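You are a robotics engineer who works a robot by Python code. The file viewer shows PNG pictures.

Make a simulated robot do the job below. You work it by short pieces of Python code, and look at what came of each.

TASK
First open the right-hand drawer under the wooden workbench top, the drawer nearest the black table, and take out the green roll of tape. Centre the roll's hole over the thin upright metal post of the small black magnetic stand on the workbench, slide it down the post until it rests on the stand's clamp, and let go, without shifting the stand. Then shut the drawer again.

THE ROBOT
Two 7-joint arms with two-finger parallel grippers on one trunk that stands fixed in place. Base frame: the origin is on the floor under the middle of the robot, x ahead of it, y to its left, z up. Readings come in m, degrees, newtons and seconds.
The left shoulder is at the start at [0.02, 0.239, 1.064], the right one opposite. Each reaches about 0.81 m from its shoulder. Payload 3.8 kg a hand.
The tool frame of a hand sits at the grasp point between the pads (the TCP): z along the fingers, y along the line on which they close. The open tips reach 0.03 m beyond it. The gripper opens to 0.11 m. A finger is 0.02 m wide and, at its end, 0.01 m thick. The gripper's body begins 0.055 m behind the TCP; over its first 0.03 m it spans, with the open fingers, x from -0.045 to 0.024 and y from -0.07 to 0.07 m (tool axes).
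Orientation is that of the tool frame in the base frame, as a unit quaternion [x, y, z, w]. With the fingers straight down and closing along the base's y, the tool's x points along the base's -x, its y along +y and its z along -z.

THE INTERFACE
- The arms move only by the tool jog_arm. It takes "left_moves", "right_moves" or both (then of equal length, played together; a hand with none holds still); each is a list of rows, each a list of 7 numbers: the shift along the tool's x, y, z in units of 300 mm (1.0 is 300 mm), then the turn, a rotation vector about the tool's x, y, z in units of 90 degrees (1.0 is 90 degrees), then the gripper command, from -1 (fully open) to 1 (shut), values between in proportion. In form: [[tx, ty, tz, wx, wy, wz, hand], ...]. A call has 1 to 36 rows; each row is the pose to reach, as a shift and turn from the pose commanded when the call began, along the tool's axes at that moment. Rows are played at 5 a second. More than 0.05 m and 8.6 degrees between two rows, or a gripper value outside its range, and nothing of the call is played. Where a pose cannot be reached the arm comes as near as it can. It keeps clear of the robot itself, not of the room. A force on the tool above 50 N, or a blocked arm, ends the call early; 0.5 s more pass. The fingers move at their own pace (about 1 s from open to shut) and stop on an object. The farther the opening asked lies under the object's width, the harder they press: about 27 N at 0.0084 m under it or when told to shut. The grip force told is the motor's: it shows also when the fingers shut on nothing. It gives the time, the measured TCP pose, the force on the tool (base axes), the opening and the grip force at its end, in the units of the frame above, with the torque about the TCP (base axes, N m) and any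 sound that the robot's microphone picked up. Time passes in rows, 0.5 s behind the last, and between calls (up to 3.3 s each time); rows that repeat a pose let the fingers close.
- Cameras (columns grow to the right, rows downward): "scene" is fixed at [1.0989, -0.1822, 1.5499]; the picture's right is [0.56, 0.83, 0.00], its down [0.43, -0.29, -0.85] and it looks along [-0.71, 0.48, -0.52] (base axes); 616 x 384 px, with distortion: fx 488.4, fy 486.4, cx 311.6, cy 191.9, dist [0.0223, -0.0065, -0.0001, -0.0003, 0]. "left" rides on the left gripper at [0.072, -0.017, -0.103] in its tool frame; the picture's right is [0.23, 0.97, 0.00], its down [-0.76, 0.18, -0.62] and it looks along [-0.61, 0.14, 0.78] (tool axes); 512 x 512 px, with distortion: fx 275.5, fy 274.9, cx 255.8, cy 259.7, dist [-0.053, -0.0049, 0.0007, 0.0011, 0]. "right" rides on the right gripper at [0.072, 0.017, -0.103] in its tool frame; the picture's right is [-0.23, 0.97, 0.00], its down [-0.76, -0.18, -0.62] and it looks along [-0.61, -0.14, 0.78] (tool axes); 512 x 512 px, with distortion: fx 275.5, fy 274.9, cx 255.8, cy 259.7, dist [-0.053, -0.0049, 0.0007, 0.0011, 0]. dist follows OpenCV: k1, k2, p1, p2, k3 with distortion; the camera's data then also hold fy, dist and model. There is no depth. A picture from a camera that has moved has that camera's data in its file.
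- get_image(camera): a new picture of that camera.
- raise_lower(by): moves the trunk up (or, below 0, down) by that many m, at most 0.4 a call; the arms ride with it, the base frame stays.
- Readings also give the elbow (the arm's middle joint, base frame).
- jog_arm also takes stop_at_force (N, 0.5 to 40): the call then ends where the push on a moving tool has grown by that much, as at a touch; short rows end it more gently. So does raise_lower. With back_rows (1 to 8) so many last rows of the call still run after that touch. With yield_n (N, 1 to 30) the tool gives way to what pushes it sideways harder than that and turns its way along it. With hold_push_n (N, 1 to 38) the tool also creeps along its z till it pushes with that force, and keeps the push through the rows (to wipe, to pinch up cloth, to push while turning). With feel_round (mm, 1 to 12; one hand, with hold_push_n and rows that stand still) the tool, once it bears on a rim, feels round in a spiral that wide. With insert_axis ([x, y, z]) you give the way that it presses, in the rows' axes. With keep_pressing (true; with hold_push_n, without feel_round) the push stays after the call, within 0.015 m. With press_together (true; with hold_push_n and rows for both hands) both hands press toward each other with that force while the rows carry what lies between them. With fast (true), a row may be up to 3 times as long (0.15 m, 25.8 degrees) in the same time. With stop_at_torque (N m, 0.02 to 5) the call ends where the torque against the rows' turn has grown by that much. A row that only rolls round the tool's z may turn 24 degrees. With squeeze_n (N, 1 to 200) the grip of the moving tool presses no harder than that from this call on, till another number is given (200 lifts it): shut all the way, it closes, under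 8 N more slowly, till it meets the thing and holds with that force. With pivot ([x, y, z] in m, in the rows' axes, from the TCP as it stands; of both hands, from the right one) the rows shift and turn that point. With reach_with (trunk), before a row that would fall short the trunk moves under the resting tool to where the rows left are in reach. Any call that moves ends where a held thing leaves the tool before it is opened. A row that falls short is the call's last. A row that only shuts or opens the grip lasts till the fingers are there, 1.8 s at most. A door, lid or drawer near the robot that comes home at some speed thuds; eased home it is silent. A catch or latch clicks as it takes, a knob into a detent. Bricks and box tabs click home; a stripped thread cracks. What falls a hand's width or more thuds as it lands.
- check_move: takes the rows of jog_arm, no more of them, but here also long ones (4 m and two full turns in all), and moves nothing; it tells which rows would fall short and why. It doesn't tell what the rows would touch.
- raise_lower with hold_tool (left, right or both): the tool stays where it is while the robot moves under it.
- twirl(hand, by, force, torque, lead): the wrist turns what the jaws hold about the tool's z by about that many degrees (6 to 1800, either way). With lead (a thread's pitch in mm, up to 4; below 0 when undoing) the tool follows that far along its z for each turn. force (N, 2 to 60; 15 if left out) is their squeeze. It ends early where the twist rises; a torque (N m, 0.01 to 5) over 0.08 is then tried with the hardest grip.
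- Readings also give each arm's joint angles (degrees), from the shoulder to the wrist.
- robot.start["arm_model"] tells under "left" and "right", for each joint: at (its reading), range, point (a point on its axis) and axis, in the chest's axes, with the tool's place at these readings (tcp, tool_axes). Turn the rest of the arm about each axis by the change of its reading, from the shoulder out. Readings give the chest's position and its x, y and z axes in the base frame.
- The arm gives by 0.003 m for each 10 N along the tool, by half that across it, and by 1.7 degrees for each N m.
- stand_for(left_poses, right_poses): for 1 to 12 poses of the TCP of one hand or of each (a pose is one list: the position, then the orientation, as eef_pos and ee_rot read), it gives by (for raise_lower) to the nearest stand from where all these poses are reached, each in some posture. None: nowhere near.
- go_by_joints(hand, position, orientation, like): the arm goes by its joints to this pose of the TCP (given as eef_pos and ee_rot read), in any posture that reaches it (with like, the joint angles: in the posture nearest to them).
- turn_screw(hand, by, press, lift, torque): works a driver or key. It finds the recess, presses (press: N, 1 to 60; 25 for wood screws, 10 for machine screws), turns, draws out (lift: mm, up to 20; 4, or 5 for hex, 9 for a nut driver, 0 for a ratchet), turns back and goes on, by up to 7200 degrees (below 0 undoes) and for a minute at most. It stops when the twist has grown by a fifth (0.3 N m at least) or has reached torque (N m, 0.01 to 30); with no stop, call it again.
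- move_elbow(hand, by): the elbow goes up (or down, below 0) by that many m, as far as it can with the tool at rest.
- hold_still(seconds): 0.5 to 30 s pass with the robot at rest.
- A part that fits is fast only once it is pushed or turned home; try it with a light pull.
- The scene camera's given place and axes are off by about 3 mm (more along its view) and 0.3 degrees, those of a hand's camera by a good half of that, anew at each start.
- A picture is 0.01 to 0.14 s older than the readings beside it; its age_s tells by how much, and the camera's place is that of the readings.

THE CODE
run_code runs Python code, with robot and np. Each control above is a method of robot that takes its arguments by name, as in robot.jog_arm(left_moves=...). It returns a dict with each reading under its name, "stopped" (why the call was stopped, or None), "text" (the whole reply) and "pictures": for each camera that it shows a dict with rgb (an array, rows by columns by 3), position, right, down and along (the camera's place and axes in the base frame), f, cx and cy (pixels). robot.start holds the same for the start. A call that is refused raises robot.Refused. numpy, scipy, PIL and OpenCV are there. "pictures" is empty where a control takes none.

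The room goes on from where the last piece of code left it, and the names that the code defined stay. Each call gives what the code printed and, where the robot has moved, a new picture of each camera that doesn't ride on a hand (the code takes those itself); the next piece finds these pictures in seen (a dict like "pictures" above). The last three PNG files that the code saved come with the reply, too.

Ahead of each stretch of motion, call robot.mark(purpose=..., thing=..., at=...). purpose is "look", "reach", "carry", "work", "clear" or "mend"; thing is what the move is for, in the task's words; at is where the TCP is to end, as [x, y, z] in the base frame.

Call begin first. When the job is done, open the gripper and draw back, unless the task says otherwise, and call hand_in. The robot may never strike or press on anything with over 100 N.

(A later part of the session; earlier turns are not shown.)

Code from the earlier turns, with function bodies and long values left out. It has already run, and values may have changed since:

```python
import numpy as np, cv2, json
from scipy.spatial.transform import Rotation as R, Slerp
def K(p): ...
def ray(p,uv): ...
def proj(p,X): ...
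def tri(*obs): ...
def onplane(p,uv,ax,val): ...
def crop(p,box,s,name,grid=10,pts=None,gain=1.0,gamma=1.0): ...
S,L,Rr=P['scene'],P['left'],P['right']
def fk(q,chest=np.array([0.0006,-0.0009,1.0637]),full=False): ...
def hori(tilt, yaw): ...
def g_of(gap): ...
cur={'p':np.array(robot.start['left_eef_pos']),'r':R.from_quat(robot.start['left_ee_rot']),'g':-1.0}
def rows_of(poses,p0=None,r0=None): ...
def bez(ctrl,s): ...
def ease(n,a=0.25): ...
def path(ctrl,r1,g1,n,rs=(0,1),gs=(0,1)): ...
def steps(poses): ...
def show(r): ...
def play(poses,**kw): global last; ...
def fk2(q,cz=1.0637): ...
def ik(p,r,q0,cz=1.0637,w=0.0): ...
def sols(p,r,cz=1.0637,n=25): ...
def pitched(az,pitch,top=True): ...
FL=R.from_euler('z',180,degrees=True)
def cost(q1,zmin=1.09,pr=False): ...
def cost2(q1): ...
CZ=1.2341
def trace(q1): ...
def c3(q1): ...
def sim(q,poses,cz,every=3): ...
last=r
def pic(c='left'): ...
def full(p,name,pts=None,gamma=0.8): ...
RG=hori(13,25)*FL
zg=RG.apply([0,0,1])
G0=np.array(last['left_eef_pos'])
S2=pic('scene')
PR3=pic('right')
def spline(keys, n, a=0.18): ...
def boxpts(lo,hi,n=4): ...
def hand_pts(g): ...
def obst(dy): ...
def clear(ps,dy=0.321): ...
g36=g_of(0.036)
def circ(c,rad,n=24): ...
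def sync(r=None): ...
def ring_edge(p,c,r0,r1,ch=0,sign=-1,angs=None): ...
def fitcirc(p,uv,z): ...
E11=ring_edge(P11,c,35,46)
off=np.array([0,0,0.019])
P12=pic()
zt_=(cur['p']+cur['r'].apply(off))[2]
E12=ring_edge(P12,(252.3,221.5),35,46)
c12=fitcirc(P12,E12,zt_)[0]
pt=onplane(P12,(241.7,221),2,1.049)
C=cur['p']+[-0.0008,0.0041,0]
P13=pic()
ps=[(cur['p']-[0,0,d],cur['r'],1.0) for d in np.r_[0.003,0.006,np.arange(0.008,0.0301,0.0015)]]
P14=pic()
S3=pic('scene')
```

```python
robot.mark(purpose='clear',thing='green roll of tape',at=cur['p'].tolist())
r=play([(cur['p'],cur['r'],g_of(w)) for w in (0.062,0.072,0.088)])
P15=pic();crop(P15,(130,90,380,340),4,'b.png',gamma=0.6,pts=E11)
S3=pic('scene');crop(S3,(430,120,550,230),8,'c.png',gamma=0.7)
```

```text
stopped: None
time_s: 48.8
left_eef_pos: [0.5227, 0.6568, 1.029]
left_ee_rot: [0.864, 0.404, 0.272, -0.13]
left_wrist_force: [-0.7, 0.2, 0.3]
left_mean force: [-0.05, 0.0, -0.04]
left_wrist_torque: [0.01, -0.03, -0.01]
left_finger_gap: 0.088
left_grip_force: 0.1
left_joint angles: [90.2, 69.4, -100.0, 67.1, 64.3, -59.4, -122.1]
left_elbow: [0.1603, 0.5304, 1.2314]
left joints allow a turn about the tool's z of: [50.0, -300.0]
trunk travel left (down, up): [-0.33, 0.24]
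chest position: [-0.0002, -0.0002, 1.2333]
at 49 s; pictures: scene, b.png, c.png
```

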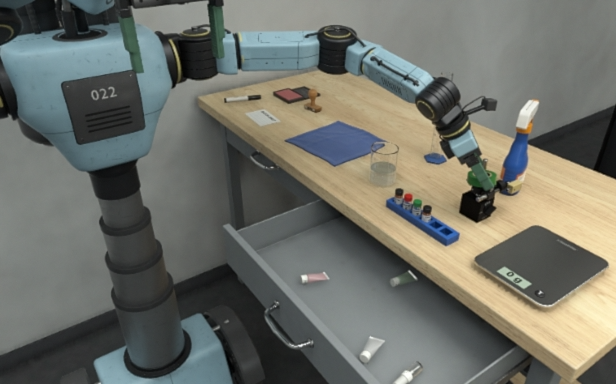

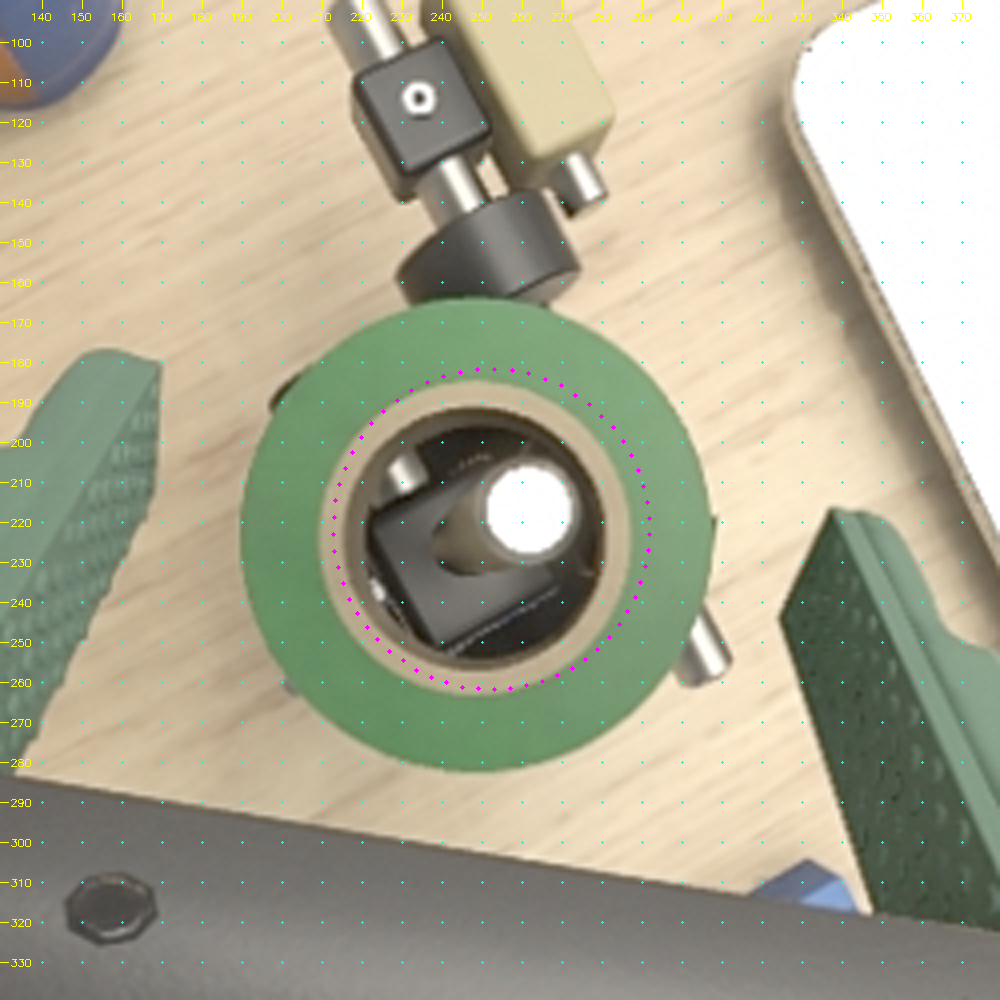

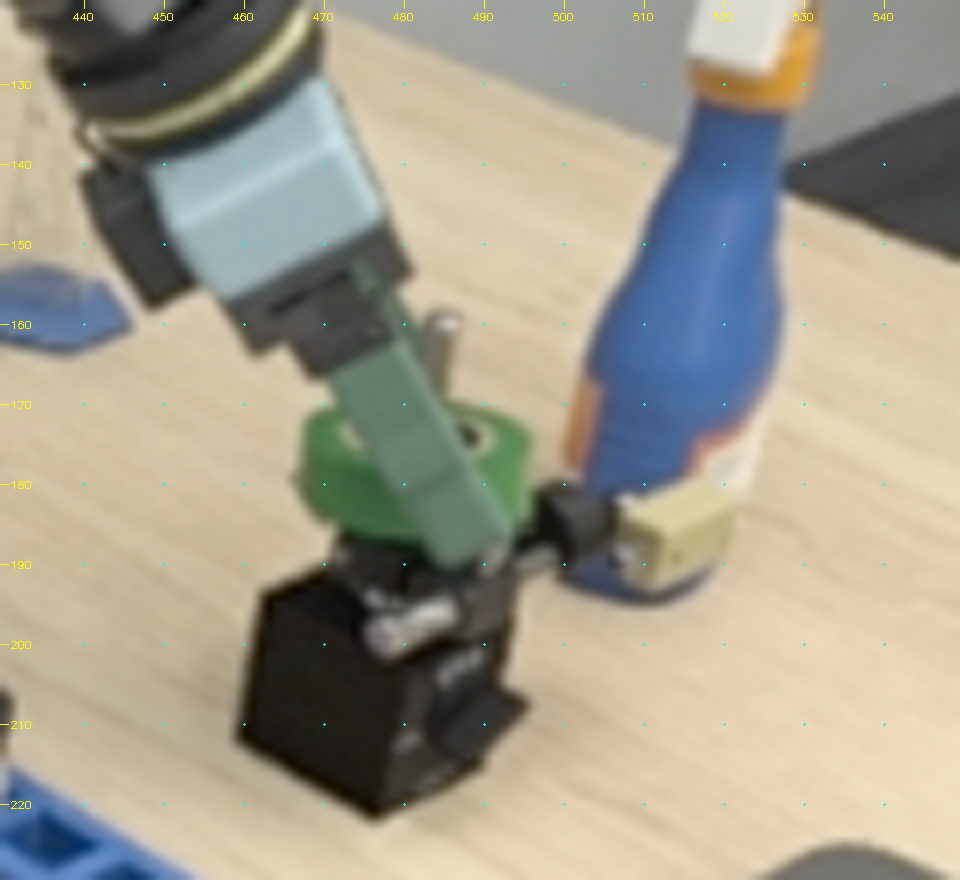

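```python
sync()
PR4=pic('right')
def shift(a,b,box):
    x0,y0,x1,y1=box;f=lambda p:p['rgb'][y0:y1,x0:x1].mean(2).astype(np.float32)
    w=np.eye(2,3,dtype=np.float32);cc,w=cv2.findTransformECC(f(a),f(b),w,cv2.MOTION_TRANSLATION);return round(cc,3),w[:,2]
print('drawer',shift(S2,S3,(296,334,330,356)),shift(PR3,PR4,(308,128,345,150)),'stand',shift(S,S3,(452,196,500,228)))
Gr=np.array([0.4825,0.1278,0.8015])
Ra=hori(32,30)*FL;sl=Slerp([0,1],R.concatenate([Ra,cur['r']]))
g40=g_of(0.04)
NEAR=Gr+[-0.018,-0.033,0.012]
keys=[(cur['p']+[-0.018,-0.028,0.048],cur['r'],cur['g']),([0.49,0.50,1.08],sl(0.92),g_of(0.075)),([0.48,0.28,1.005],sl(0.65),g_of(0.055)),([0.468,0.135,0.928],sl(0.35),g40),
      (Gr+[-0.025,-0.042,0.052],Ra,g40),(NEAR,hori(21,29)*FL,g40)]
ps=spline(keys,30);print(steps(ps));clear(ps)
print([np.round(p,3).tolist() for p,_,_ in ps])
print(robot.check_move(left_moves=rows_of(ps+[(Gr,RG,0),(Gr+[0,0.1,0],RG,0),(Gr+[0,0.2,0],RG,0),(Gr+[0,0.325,0],RG,0)]))['text']);sim(last['left_joint angles'],ps,CZ)
```

```text
drawer (0.995, array([-0.1073,  0.0289], dtype=float32)) (0.989, array([-0.2243,  0.0885], dtype=float32)) stand (0.99, array([-0.1727, -0.0895], dtype=float32))
(np.float64(0.03329500735993199), np.float64(8.860826576750723))
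{('fingers', 'post'): (0.0332, 0), ('body', 'post'): (0.042, 0), ('fingers', 'bar'): (0.0166, 29), ('fingers', 'front'): (0.0487, 29)}
[[0.522, 0.656, 1.032], [0.519, 0.653, 1.039], [0.515, 0.647, 1.051], [0.509, 0.638, 1.067], [0.503, 0.623, 1.082], [0.497, 0.598, 1.091], [0.494, 0.569, 1.092], [0.492, 0.537, 1.088], [0.49, 0.505, 1.081], [0.489, 0.473, 1.073], [0.487, 0.444, 1.064], [0.486, 0.415, 1.056], [0.485, 0.388, 1.046], [0.483, 0.361, 1.037], [0.482, 0.335, 1.027], [0.481, 0.309, 1.017], [0.48, 0.284, 1.006], [0.479, 0.258, 0.996], [0.478, 0.232, 0.985], [0.477, 0.206, 0.973], [0.475, 0.18, 0.959], [0.471, 0.155, 0.943], [0.467, 0.13, 0.924], [0.462, 0.108, 0.902], [0.458, 0.091, 0.877], [0.457, 0.086, 0.855], [0.46, 0.088, 0.837], [0.462, 0.091, 0.824], [0.464, 0.094, 0.816], [0.464, 0.095, 0.814]]
every row is in reach
   [0.515 0.647 1.051] [  93   72  -99   72   63  -64 -121] 0.0 elbow [0.15 0.54 1.24]
   [0.497 0.598 1.091] [  98   75  -98   87   60  -74 -115] 0.0 elbow [0.13 0.54 1.24]
   [0.49  0.505 1.081] [  97   72  -99  102   55  -84 -102] 0.0 elbow [0.15 0.53 1.25]
   [0.486 0.415 1.056] [  95   63 -101  110   51  -91  -92] 0.0 elbow [0.19 0.51 1.24]
   [0.482 0.335 1.027] [  91   51 -104  112   50  -99  -85] 0.0 elbow [0.25 0.47 1.23]
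   [0.479 0.258 0.996] [  88   36 -106  108   50 -105  -80] 0.0 elbow [0.3  0.41 1.21]
   [0.475 0.18  0.959] [  83   20 -108   98   50 -110  -81] 0.0 elbow [0.33 0.32 1.19]
   [0.462 0.108 0.902] [  78    4 -117   86   48 -109  -93] 0.0 elbow [0.33 0.24 1.15]
   [0.46  0.088 0.837] [  69   -9 -127   64   45 -107 -107] 0.0 elbow [0.31 0.17 1.1 ]
   [0.464 0.095 0.814] [  63  -13 -132   51   43 -106 -113] 0.0 elbow [0.29 0.14 1.08]
at 49 s; pictures: scene
```

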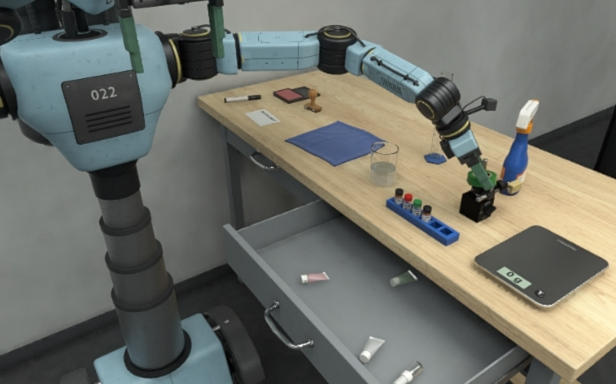

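```python
robot.mark(purpose='reach',thing='handle of the right-hand drawer',at=Gr.tolist())
ps=spline(keys,33);print(steps(ps))
r=play(ps)
P16=pic();full(P16,'a.png',proj(P16,[[0.553,0.184,0.7995],[0.428,0.184,0.7995]]))
S4=pic('scene');crop(S4,(430,120,550,230),8,'c.png',gamma=0.7)
```

```text
(np.float64(0.03030084565824484), np.float64(8.244689617811199))
stopped: None
time_s: 55.7
left_eef_pos: [0.4635, 0.094, 0.8158]
left_ee_rot: [0.799, -0.141, 0.208, -0.546]
left_wrist_force: [-0.5, 0.4, -0.2]
left_wrist_torque: [0.01, 0.03, -0.03]
left_finger_gap: 0.0401
left_grip_force: 0.1
left_joint angles: [63.8, -13.3, -132.2, 52.0, 44.4, -105.8, -112.0]
left_elbow: [0.2891, 0.1414, 1.0806]
left joints allow a turn about the tool's z of: [60.0, -320.0]
trunk travel left (down, up): [-0.33, 0.24]
chest position: [-0.0002, -0.0004, 1.233]
at 56 s; pictures: scene, a.png, c.png
```

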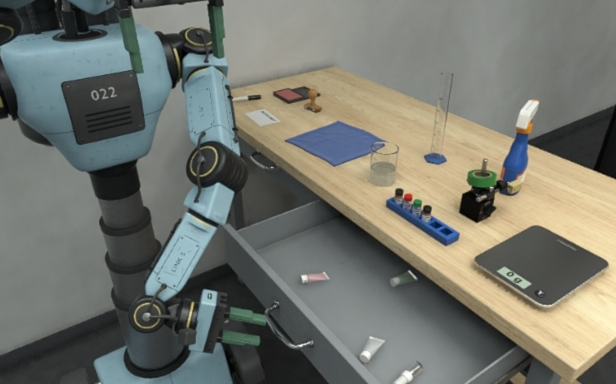

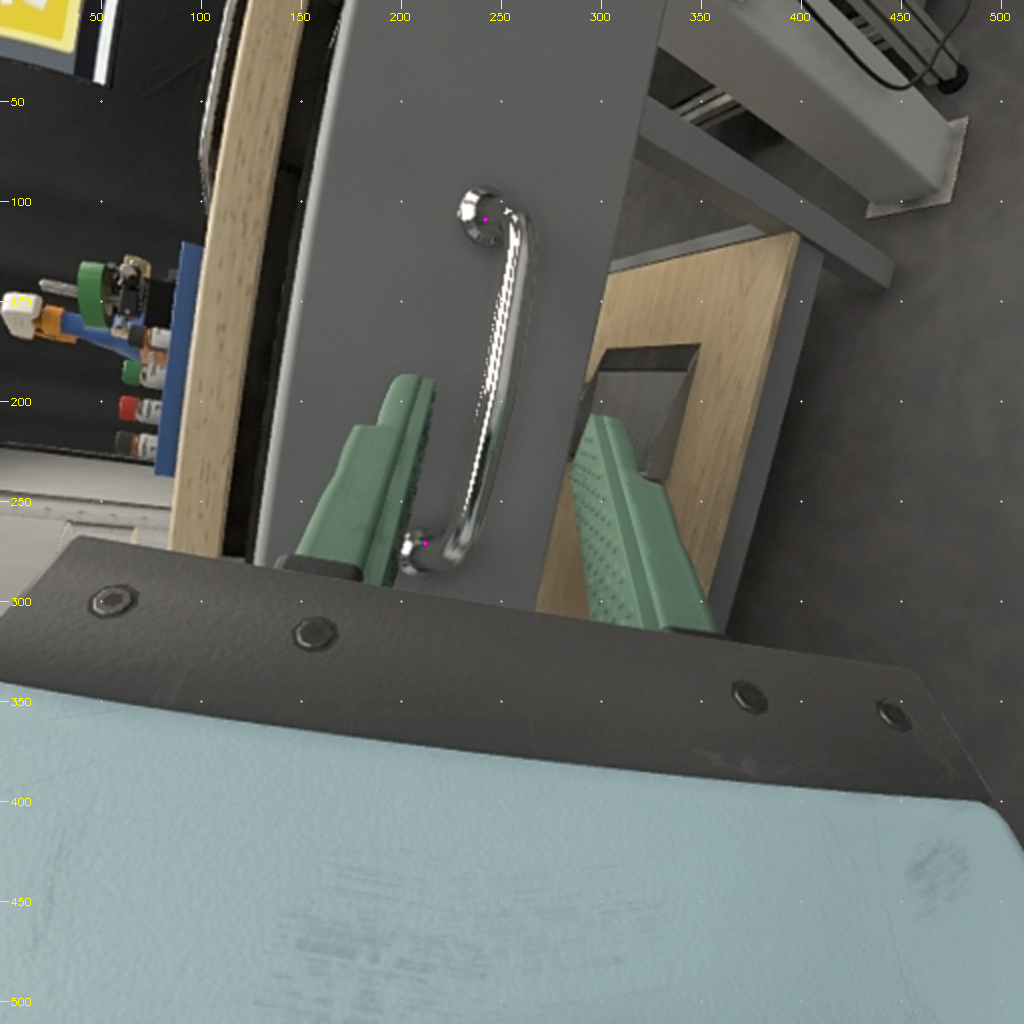

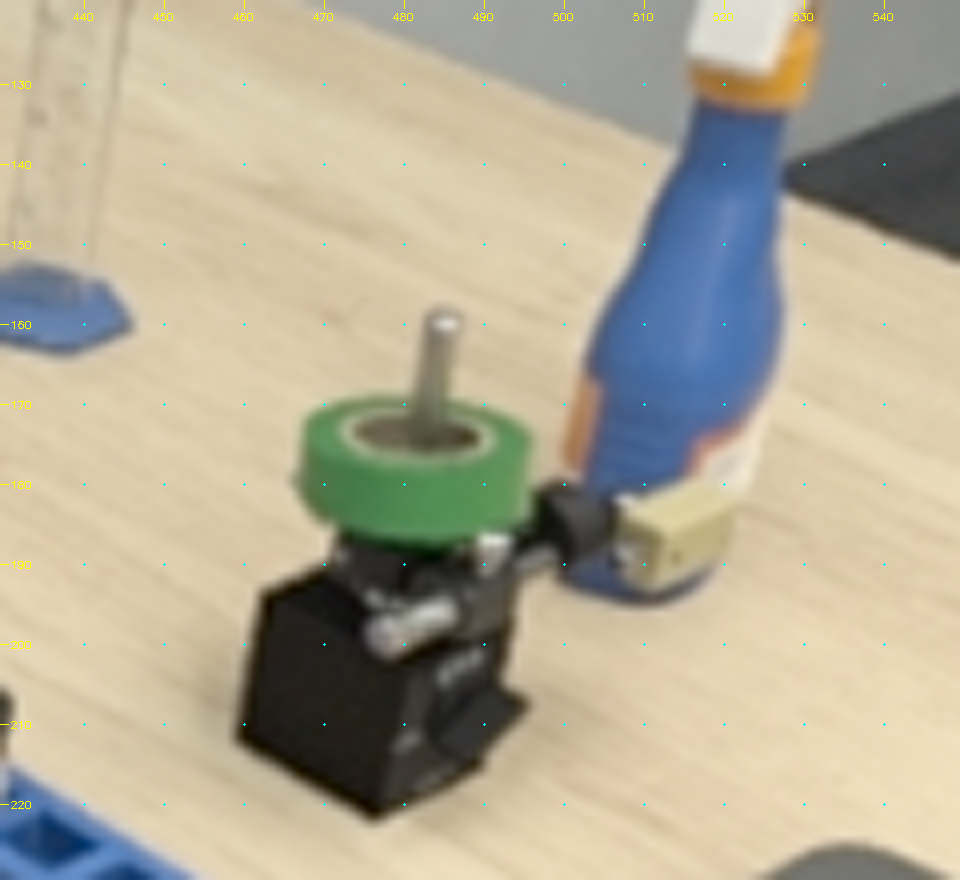

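```python
sync()
ps=path([Gr],RG,g_of(0.034),6)+[(Gr,RG,g) for g in (0.6,1,1)]
r=play(ps,squeeze_n=200)
P17=pic();full(P17,'a.png')
crop(P16,(10,110,100,185),10,'b.png',gamma=0.6)
```

```text
stopped: None
time_s: 58.2
left_eef_pos: [0.4833, 0.1275, 0.8027]
left_ee_rot: [0.763, -0.134, 0.169, -0.609]
left_wrist_force: [-0.2, 1.0, 0.7]
left_mean force: [-0.04, 0.58, 0.38]
left_wrist_torque: [0.06, 0.11, -0.06]
left_finger_gap: 0.0112
left_grip_force: 26.7
left_joint angles: [54.0, -16.5, -129.4, 28.7, 34.7, -102.9, -125.2]
left_elbow: [0.2511, 0.1248, 1.04]
left joints allow a turn about the tool's z of: [50.0, -310.0]
trunk travel left (down, up): [-0.33, 0.24]
chest position: [-0.0003, -0.0002, 1.2335]
at 58 s; pictures: scene, a.png, b.png
```

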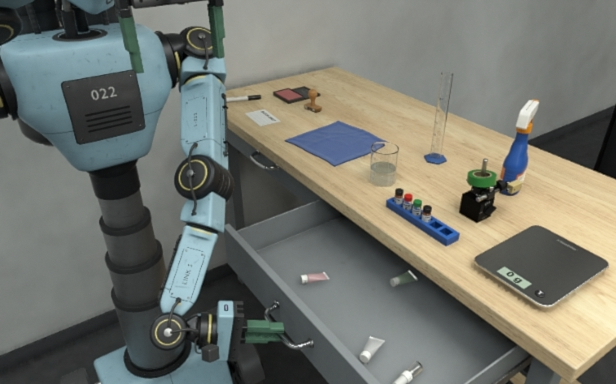

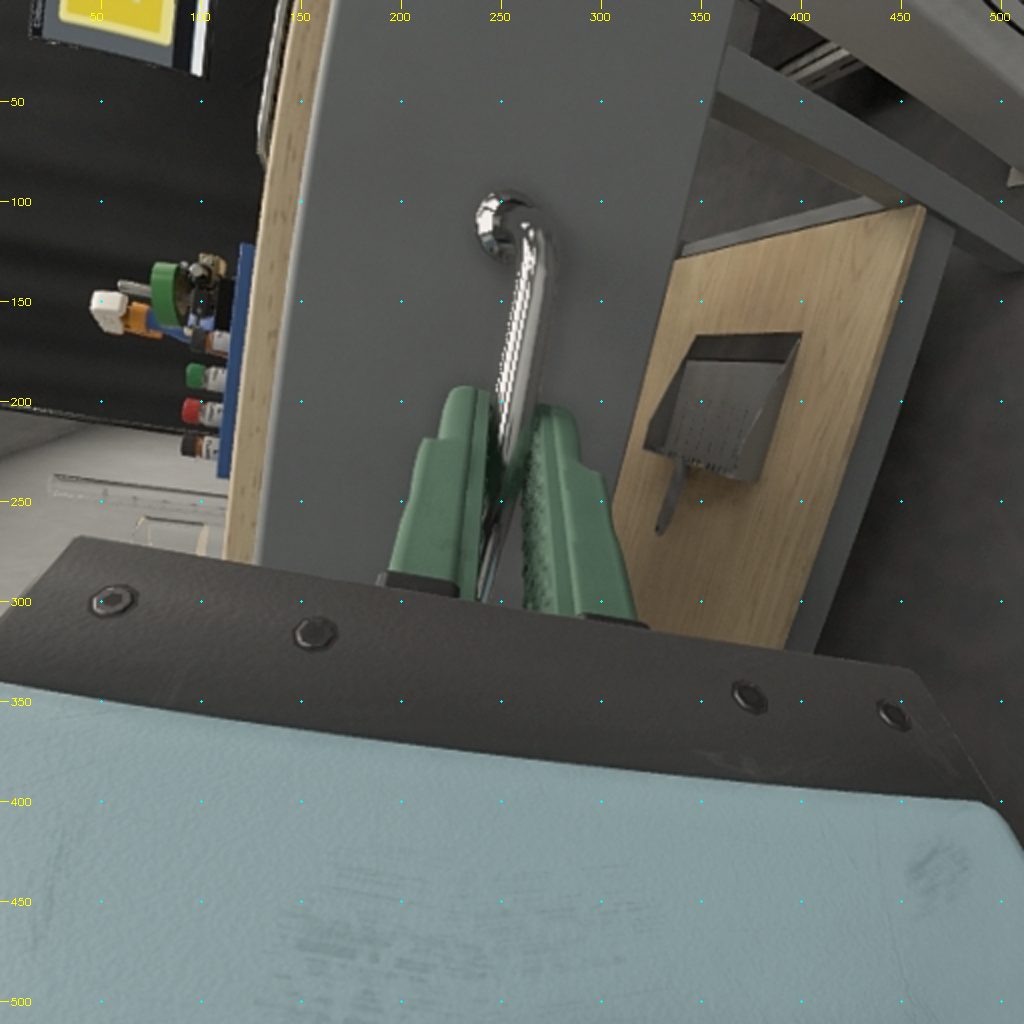

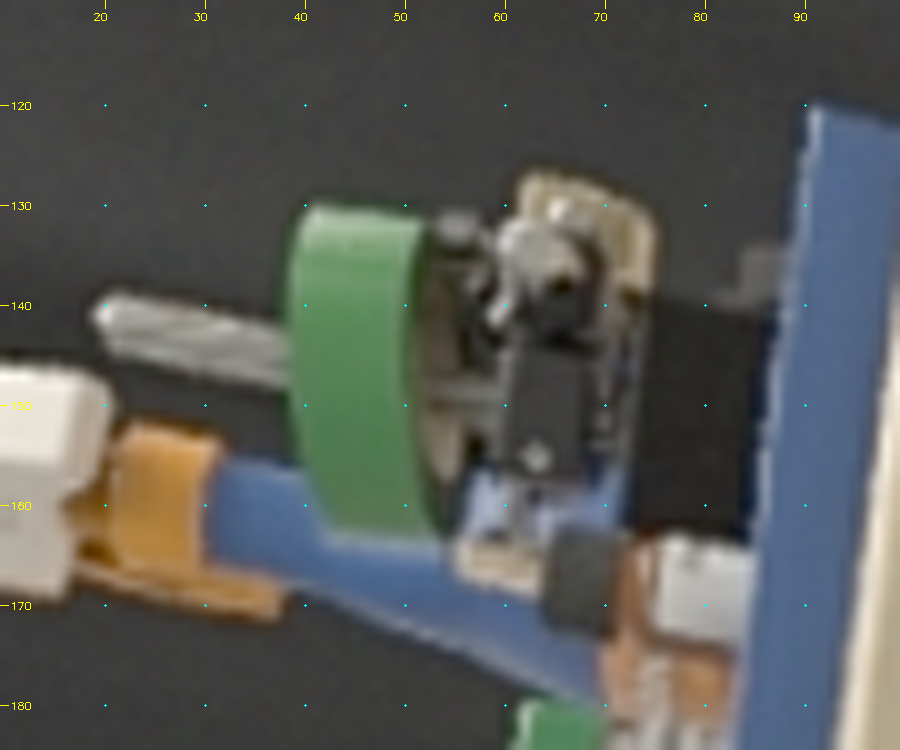

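```python
robot.mark(purpose='work',thing='right-hand drawer (push shut)',at=G0.tolist())
r=play(path([cur['p']+[0,0.305,0]],cur['r'],1,24),yield_n=8)
if r['stopped'] is None:
    cur['r']=RG
    d=G0[1]+0.008-cur['p'][1];print(d)
    n=int(np.ceil(d/0.0025))
    r=play([(cur['p']+[0,d*(i+1)/n,0],RG,1.0) for i in range(n)],stop_at_force=9)
P18=pic();full(P18,'a.png')
```

```text
stopped: None
time_s: 63.4
left_eef_pos: [0.4823, 0.43, 0.8028]
left_ee_rot: [0.764, -0.139, 0.172, -0.606]
left_wrist_force: [-0.7, -4.1, 2.3]
left_wrist_torque: [-0.03, 0.14, -0.2]
left_finger_gap: 0.0112
left_grip_force: 27.2
left_joint angles: [66.2, 27.5, -133.9, 68.0, 23.6, -93.0, -113.0]
left_elbow: [0.2828, 0.3694, 1.0962]
left joints allow a turn about the tool's z of: [60.0, -320.0]
trunk travel left (down, up): [-0.33, 0.24]
chest position: [0.0002, -0.0002, 1.2325]
0.02629999999999999
stopped: stopped in row 11 (left hand): the force on the tool changed by as much as was asked; the commanded pose now lies on the row's line, as far along as the tool got
time_s: 66.2
left_eef_pos: [0.4833, 0.4496, 0.8012]
left_ee_rot: [0.764, -0.137, 0.169, -0.608]
left_wrist_force: [0.7, -0.7, 2.1]
left_wrist_torque: [0.02, 0.03, 0.0]
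left_finger_gap: 0.0112
left_grip_force: 26.7
left_joint angles: [61.3, 32.6, -123.0, 67.3, 14.3, -93.1, -118.8]
left_elbow: [0.2612, 0.391, 1.0832]
left joints allow a turn about the tool's z of: [60.0, -330.0]
trunk travel left (down, up): [-0.329, 0.241]
chest position: [-0.0002, -0.0001, 1.2321]
heard: click
stopped in row 11 (left hand): the force on the tool changed by as much as was asked; the commanded pose now lies on the row's line, as far along as the tool got
at 66 s; pictures: scene, a.png
```

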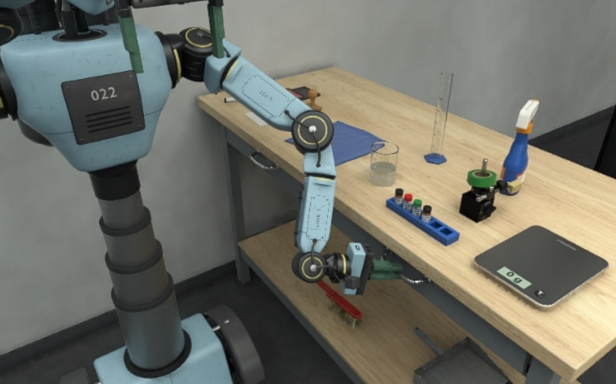

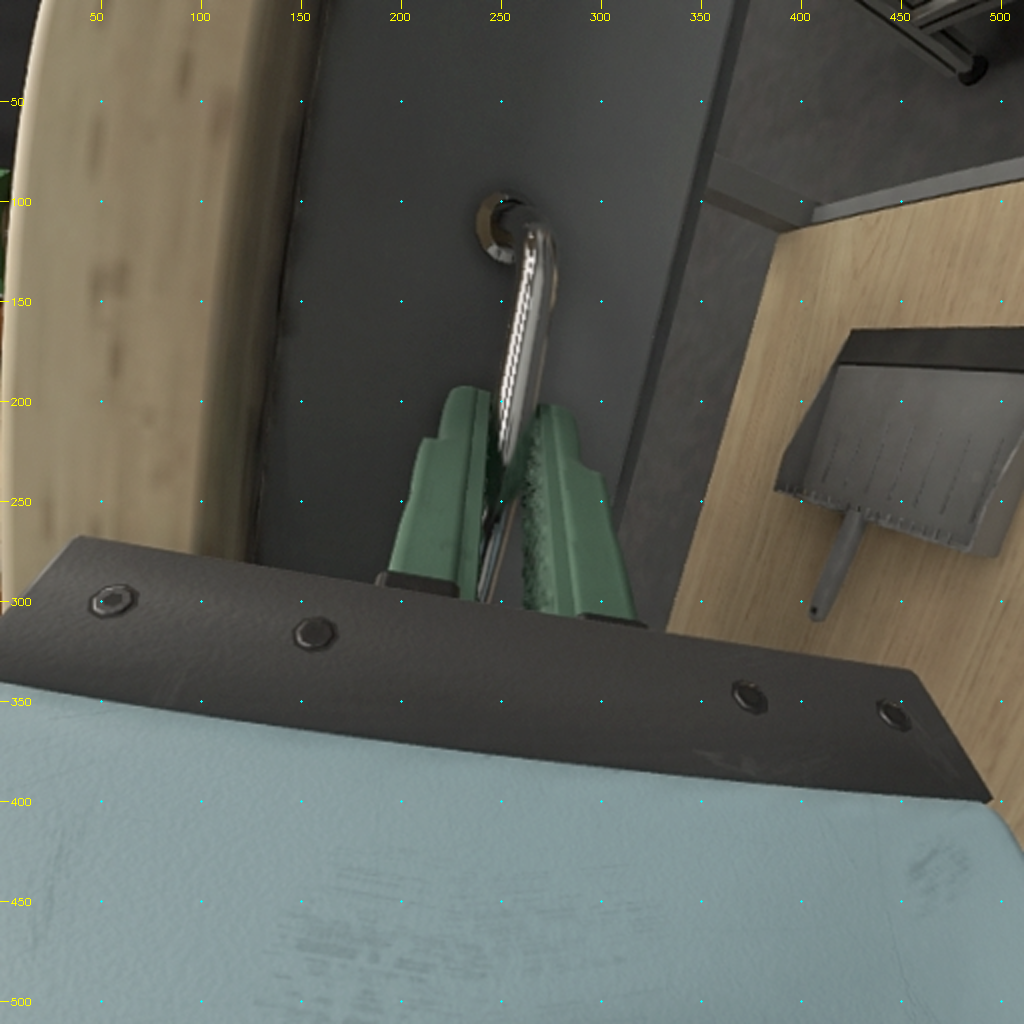

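```python
END=np.array([0.44,0.31,0.865])
robot.mark(purpose='clear',thing='handle of the right-hand drawer',at=END.tolist())
r=play([(cur['p'],cur['r'],g36)])
assert r['left_finger_gap']>0.03
ps=path([cur['p']-0.08*zg,END],hori(23,27)*FL,-1,11,rs=(0.3,1),gs=(0.45,1));clear(ps,0)
ck=robot.check_move(left_moves=rows_of(ps))['text'];print(ck)
if 'every row' in ck: r=play(ps)
S5=pic('scene');P19=pic();full(P19,'a.png');full(S5,'b.png')
print('handle',shift(S,S5,(405,270,435,290)),'drawer end',shift(S,S5,(510,350,535,380)),'stand',shift(S,S5,(452,196,500,228)),'rack',shift(S,S5,(385,185,460,245)),'roll',shift(S4,S5,(462,160,500,190)))
crop(P19,(0,40,160,200),6,'c.png',gamma=0.6)
```

```text
stopped: None
time_s: 66.8
left_eef_pos: [0.4835, 0.45, 0.8012]
left_ee_rot: [0.764, -0.137, 0.168, -0.608]
left_wrist_force: [-0.3, 0.1, 0.2]
left_mean force: [0.32, -0.39, 0.18]
left_wrist_torque: [0.01, -0.05, 0.02]
left_finger_gap: 0.0361
left_grip_force: 0.1
left_joint angles: [61.3, 32.6, -123.0, 67.3, 14.2, -93.1, -118.9]
left_elbow: [0.2612, 0.391, 1.0832]
left joints allow a turn about the tool's z of: [60.0, -330.0]
trunk travel left (down, up): [-0.329, 0.241]
chest position: [-0.0002, 0.0002, 1.2321]
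{('fingers', 'top'): (0.0282, 3), ('fingers', 'front'): (0.0212, 0), ('fingers', 'bar'): (0.0085, 0), ('body', 'top'): (0.0127, 0), ('body', 'bar'): (0.0427, 0)}
every row is in reach
stopped: None
time_s: 69.3
left_eef_pos: [0.4395, 0.311, 0.8654]
left_ee_rot: [0.811, -0.127, 0.193, -0.538]
left_wrist_force: [0.8, -0.5, 0.4]
left_wrist_torque: [0.01, 0.01, 0.01]
left_finger_gap: 0.1101
left_grip_force: 0.1
left_joint angles: [66.2, 31.6, -115.3, 96.3, 19.2, -114.3, -116.0]
left_elbow: [0.2771, 0.3866, 1.1048]
left joints allow a turn about the tool's z of: [70.0, -290.0]
trunk travel left (down, up): [-0.329, 0.241]
chest position: [-0.0002, 0.0002, 1.2321]
handle (0.999, array([-0.0239, -0.0027], dtype=float32)) drawer end (0.999, array([-0.0083, -0.0077], dtype=float32)) stand (0.999, array([-0.0513, -0.0214], dtype=float32)) rack (0.998, array([-0.0141, -0.0033], dtype=float32)) roll (1.0, array([-0.0014,  0.0065], dtype=float32))
at 69 s; pictures: scene, a.png, b.png, c.png
```

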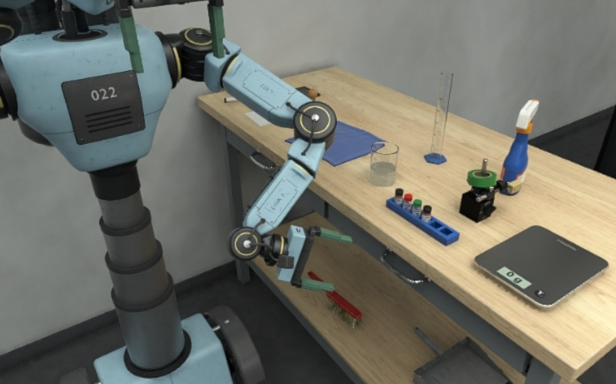

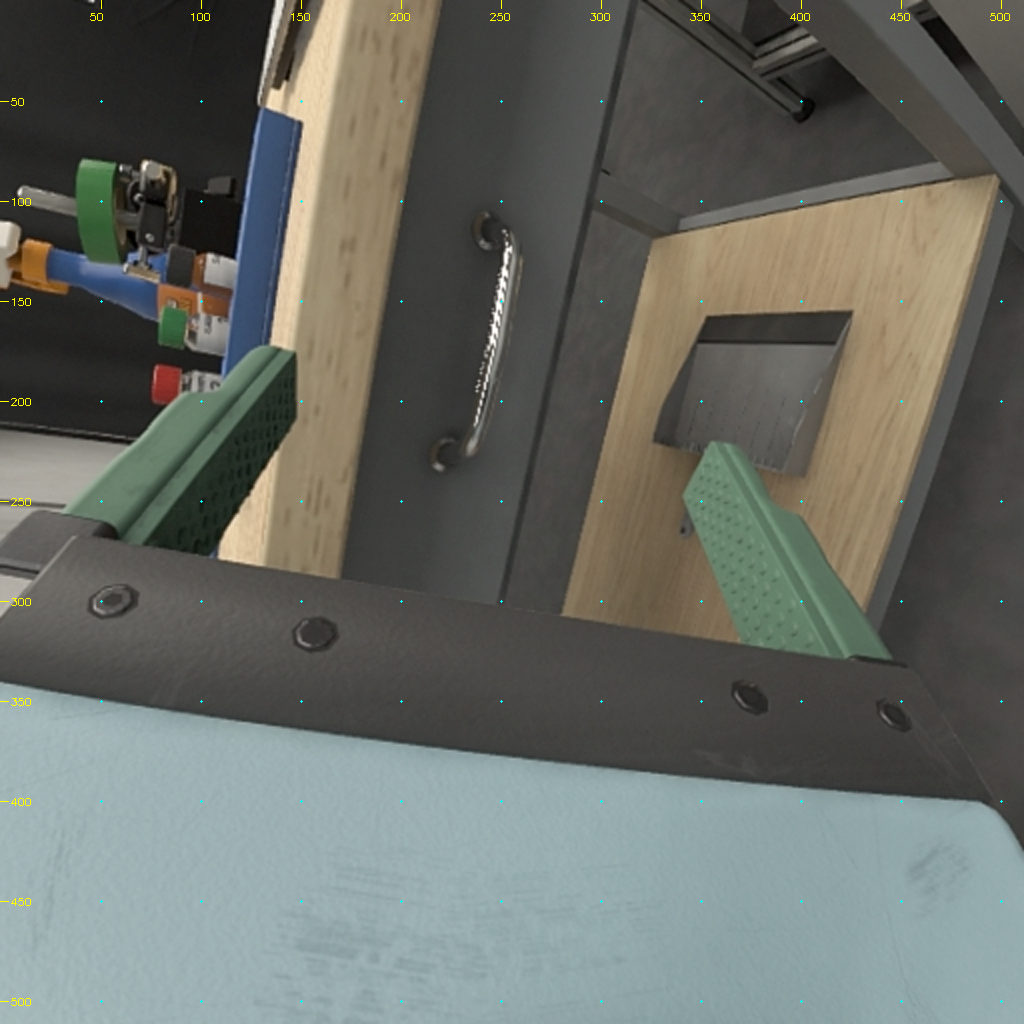

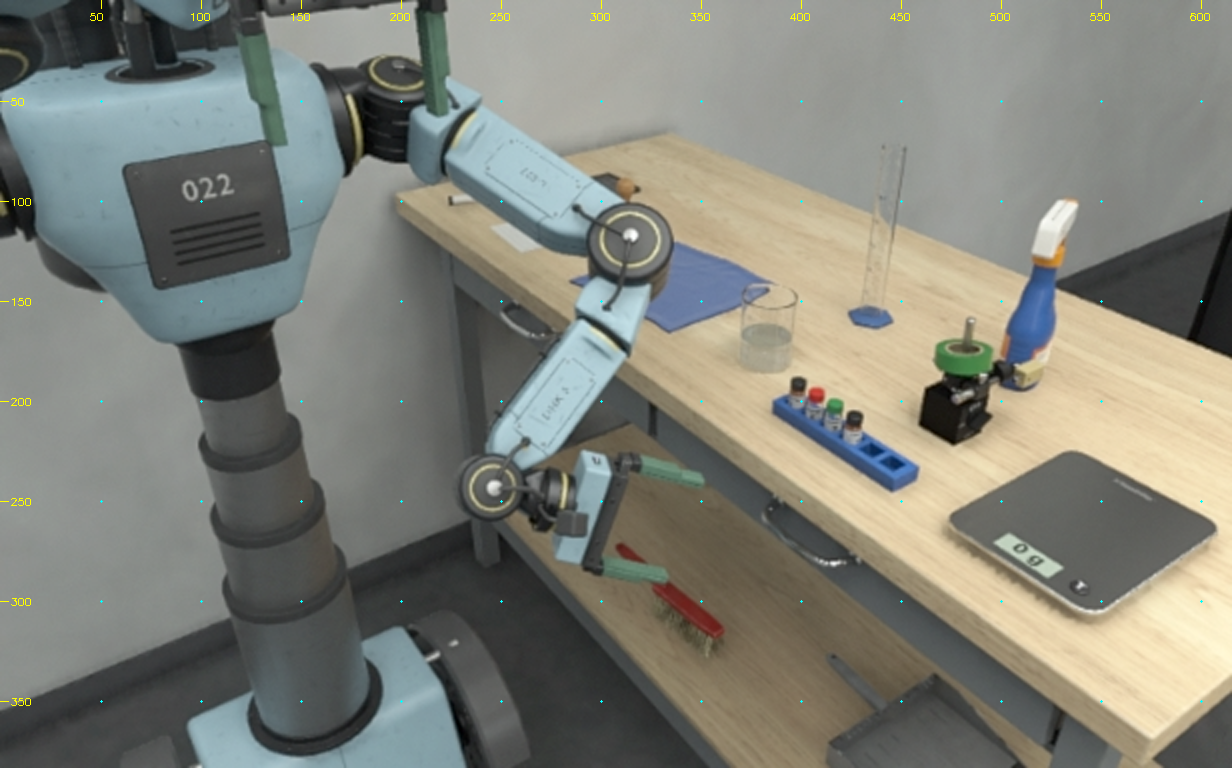

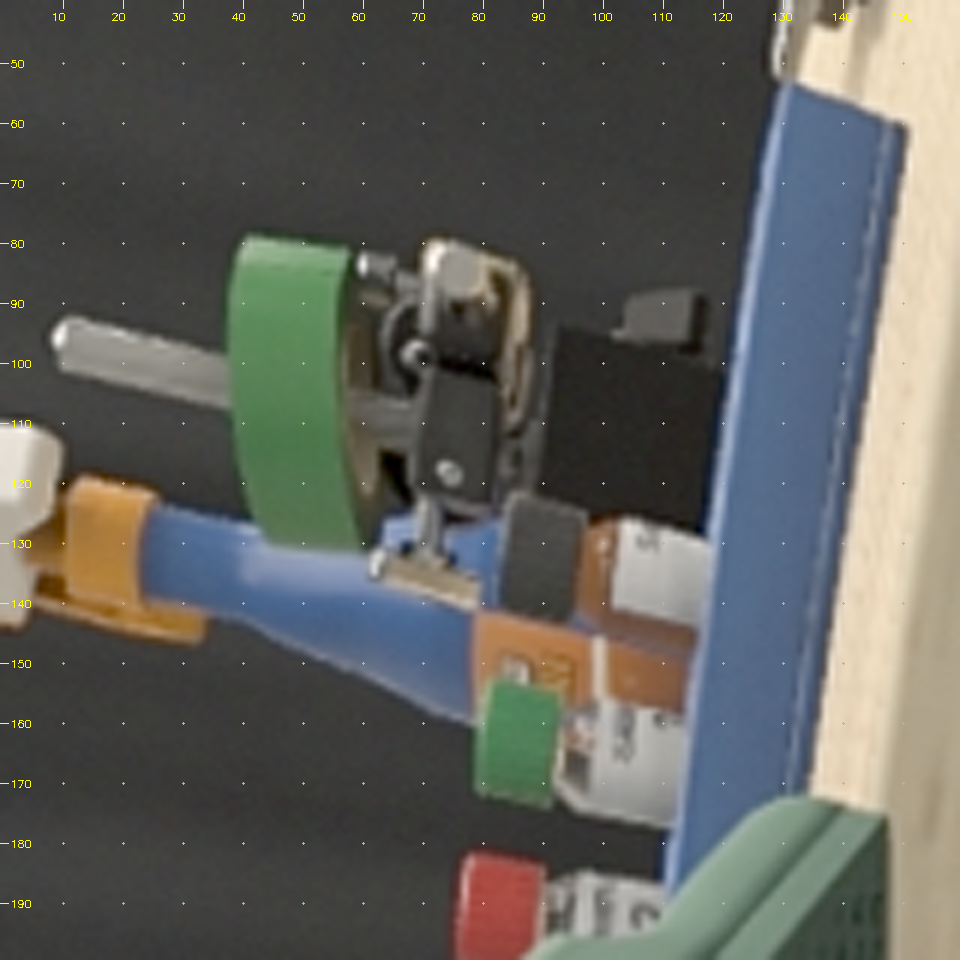

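Request:
hand_in()

```text
Handed in.
```

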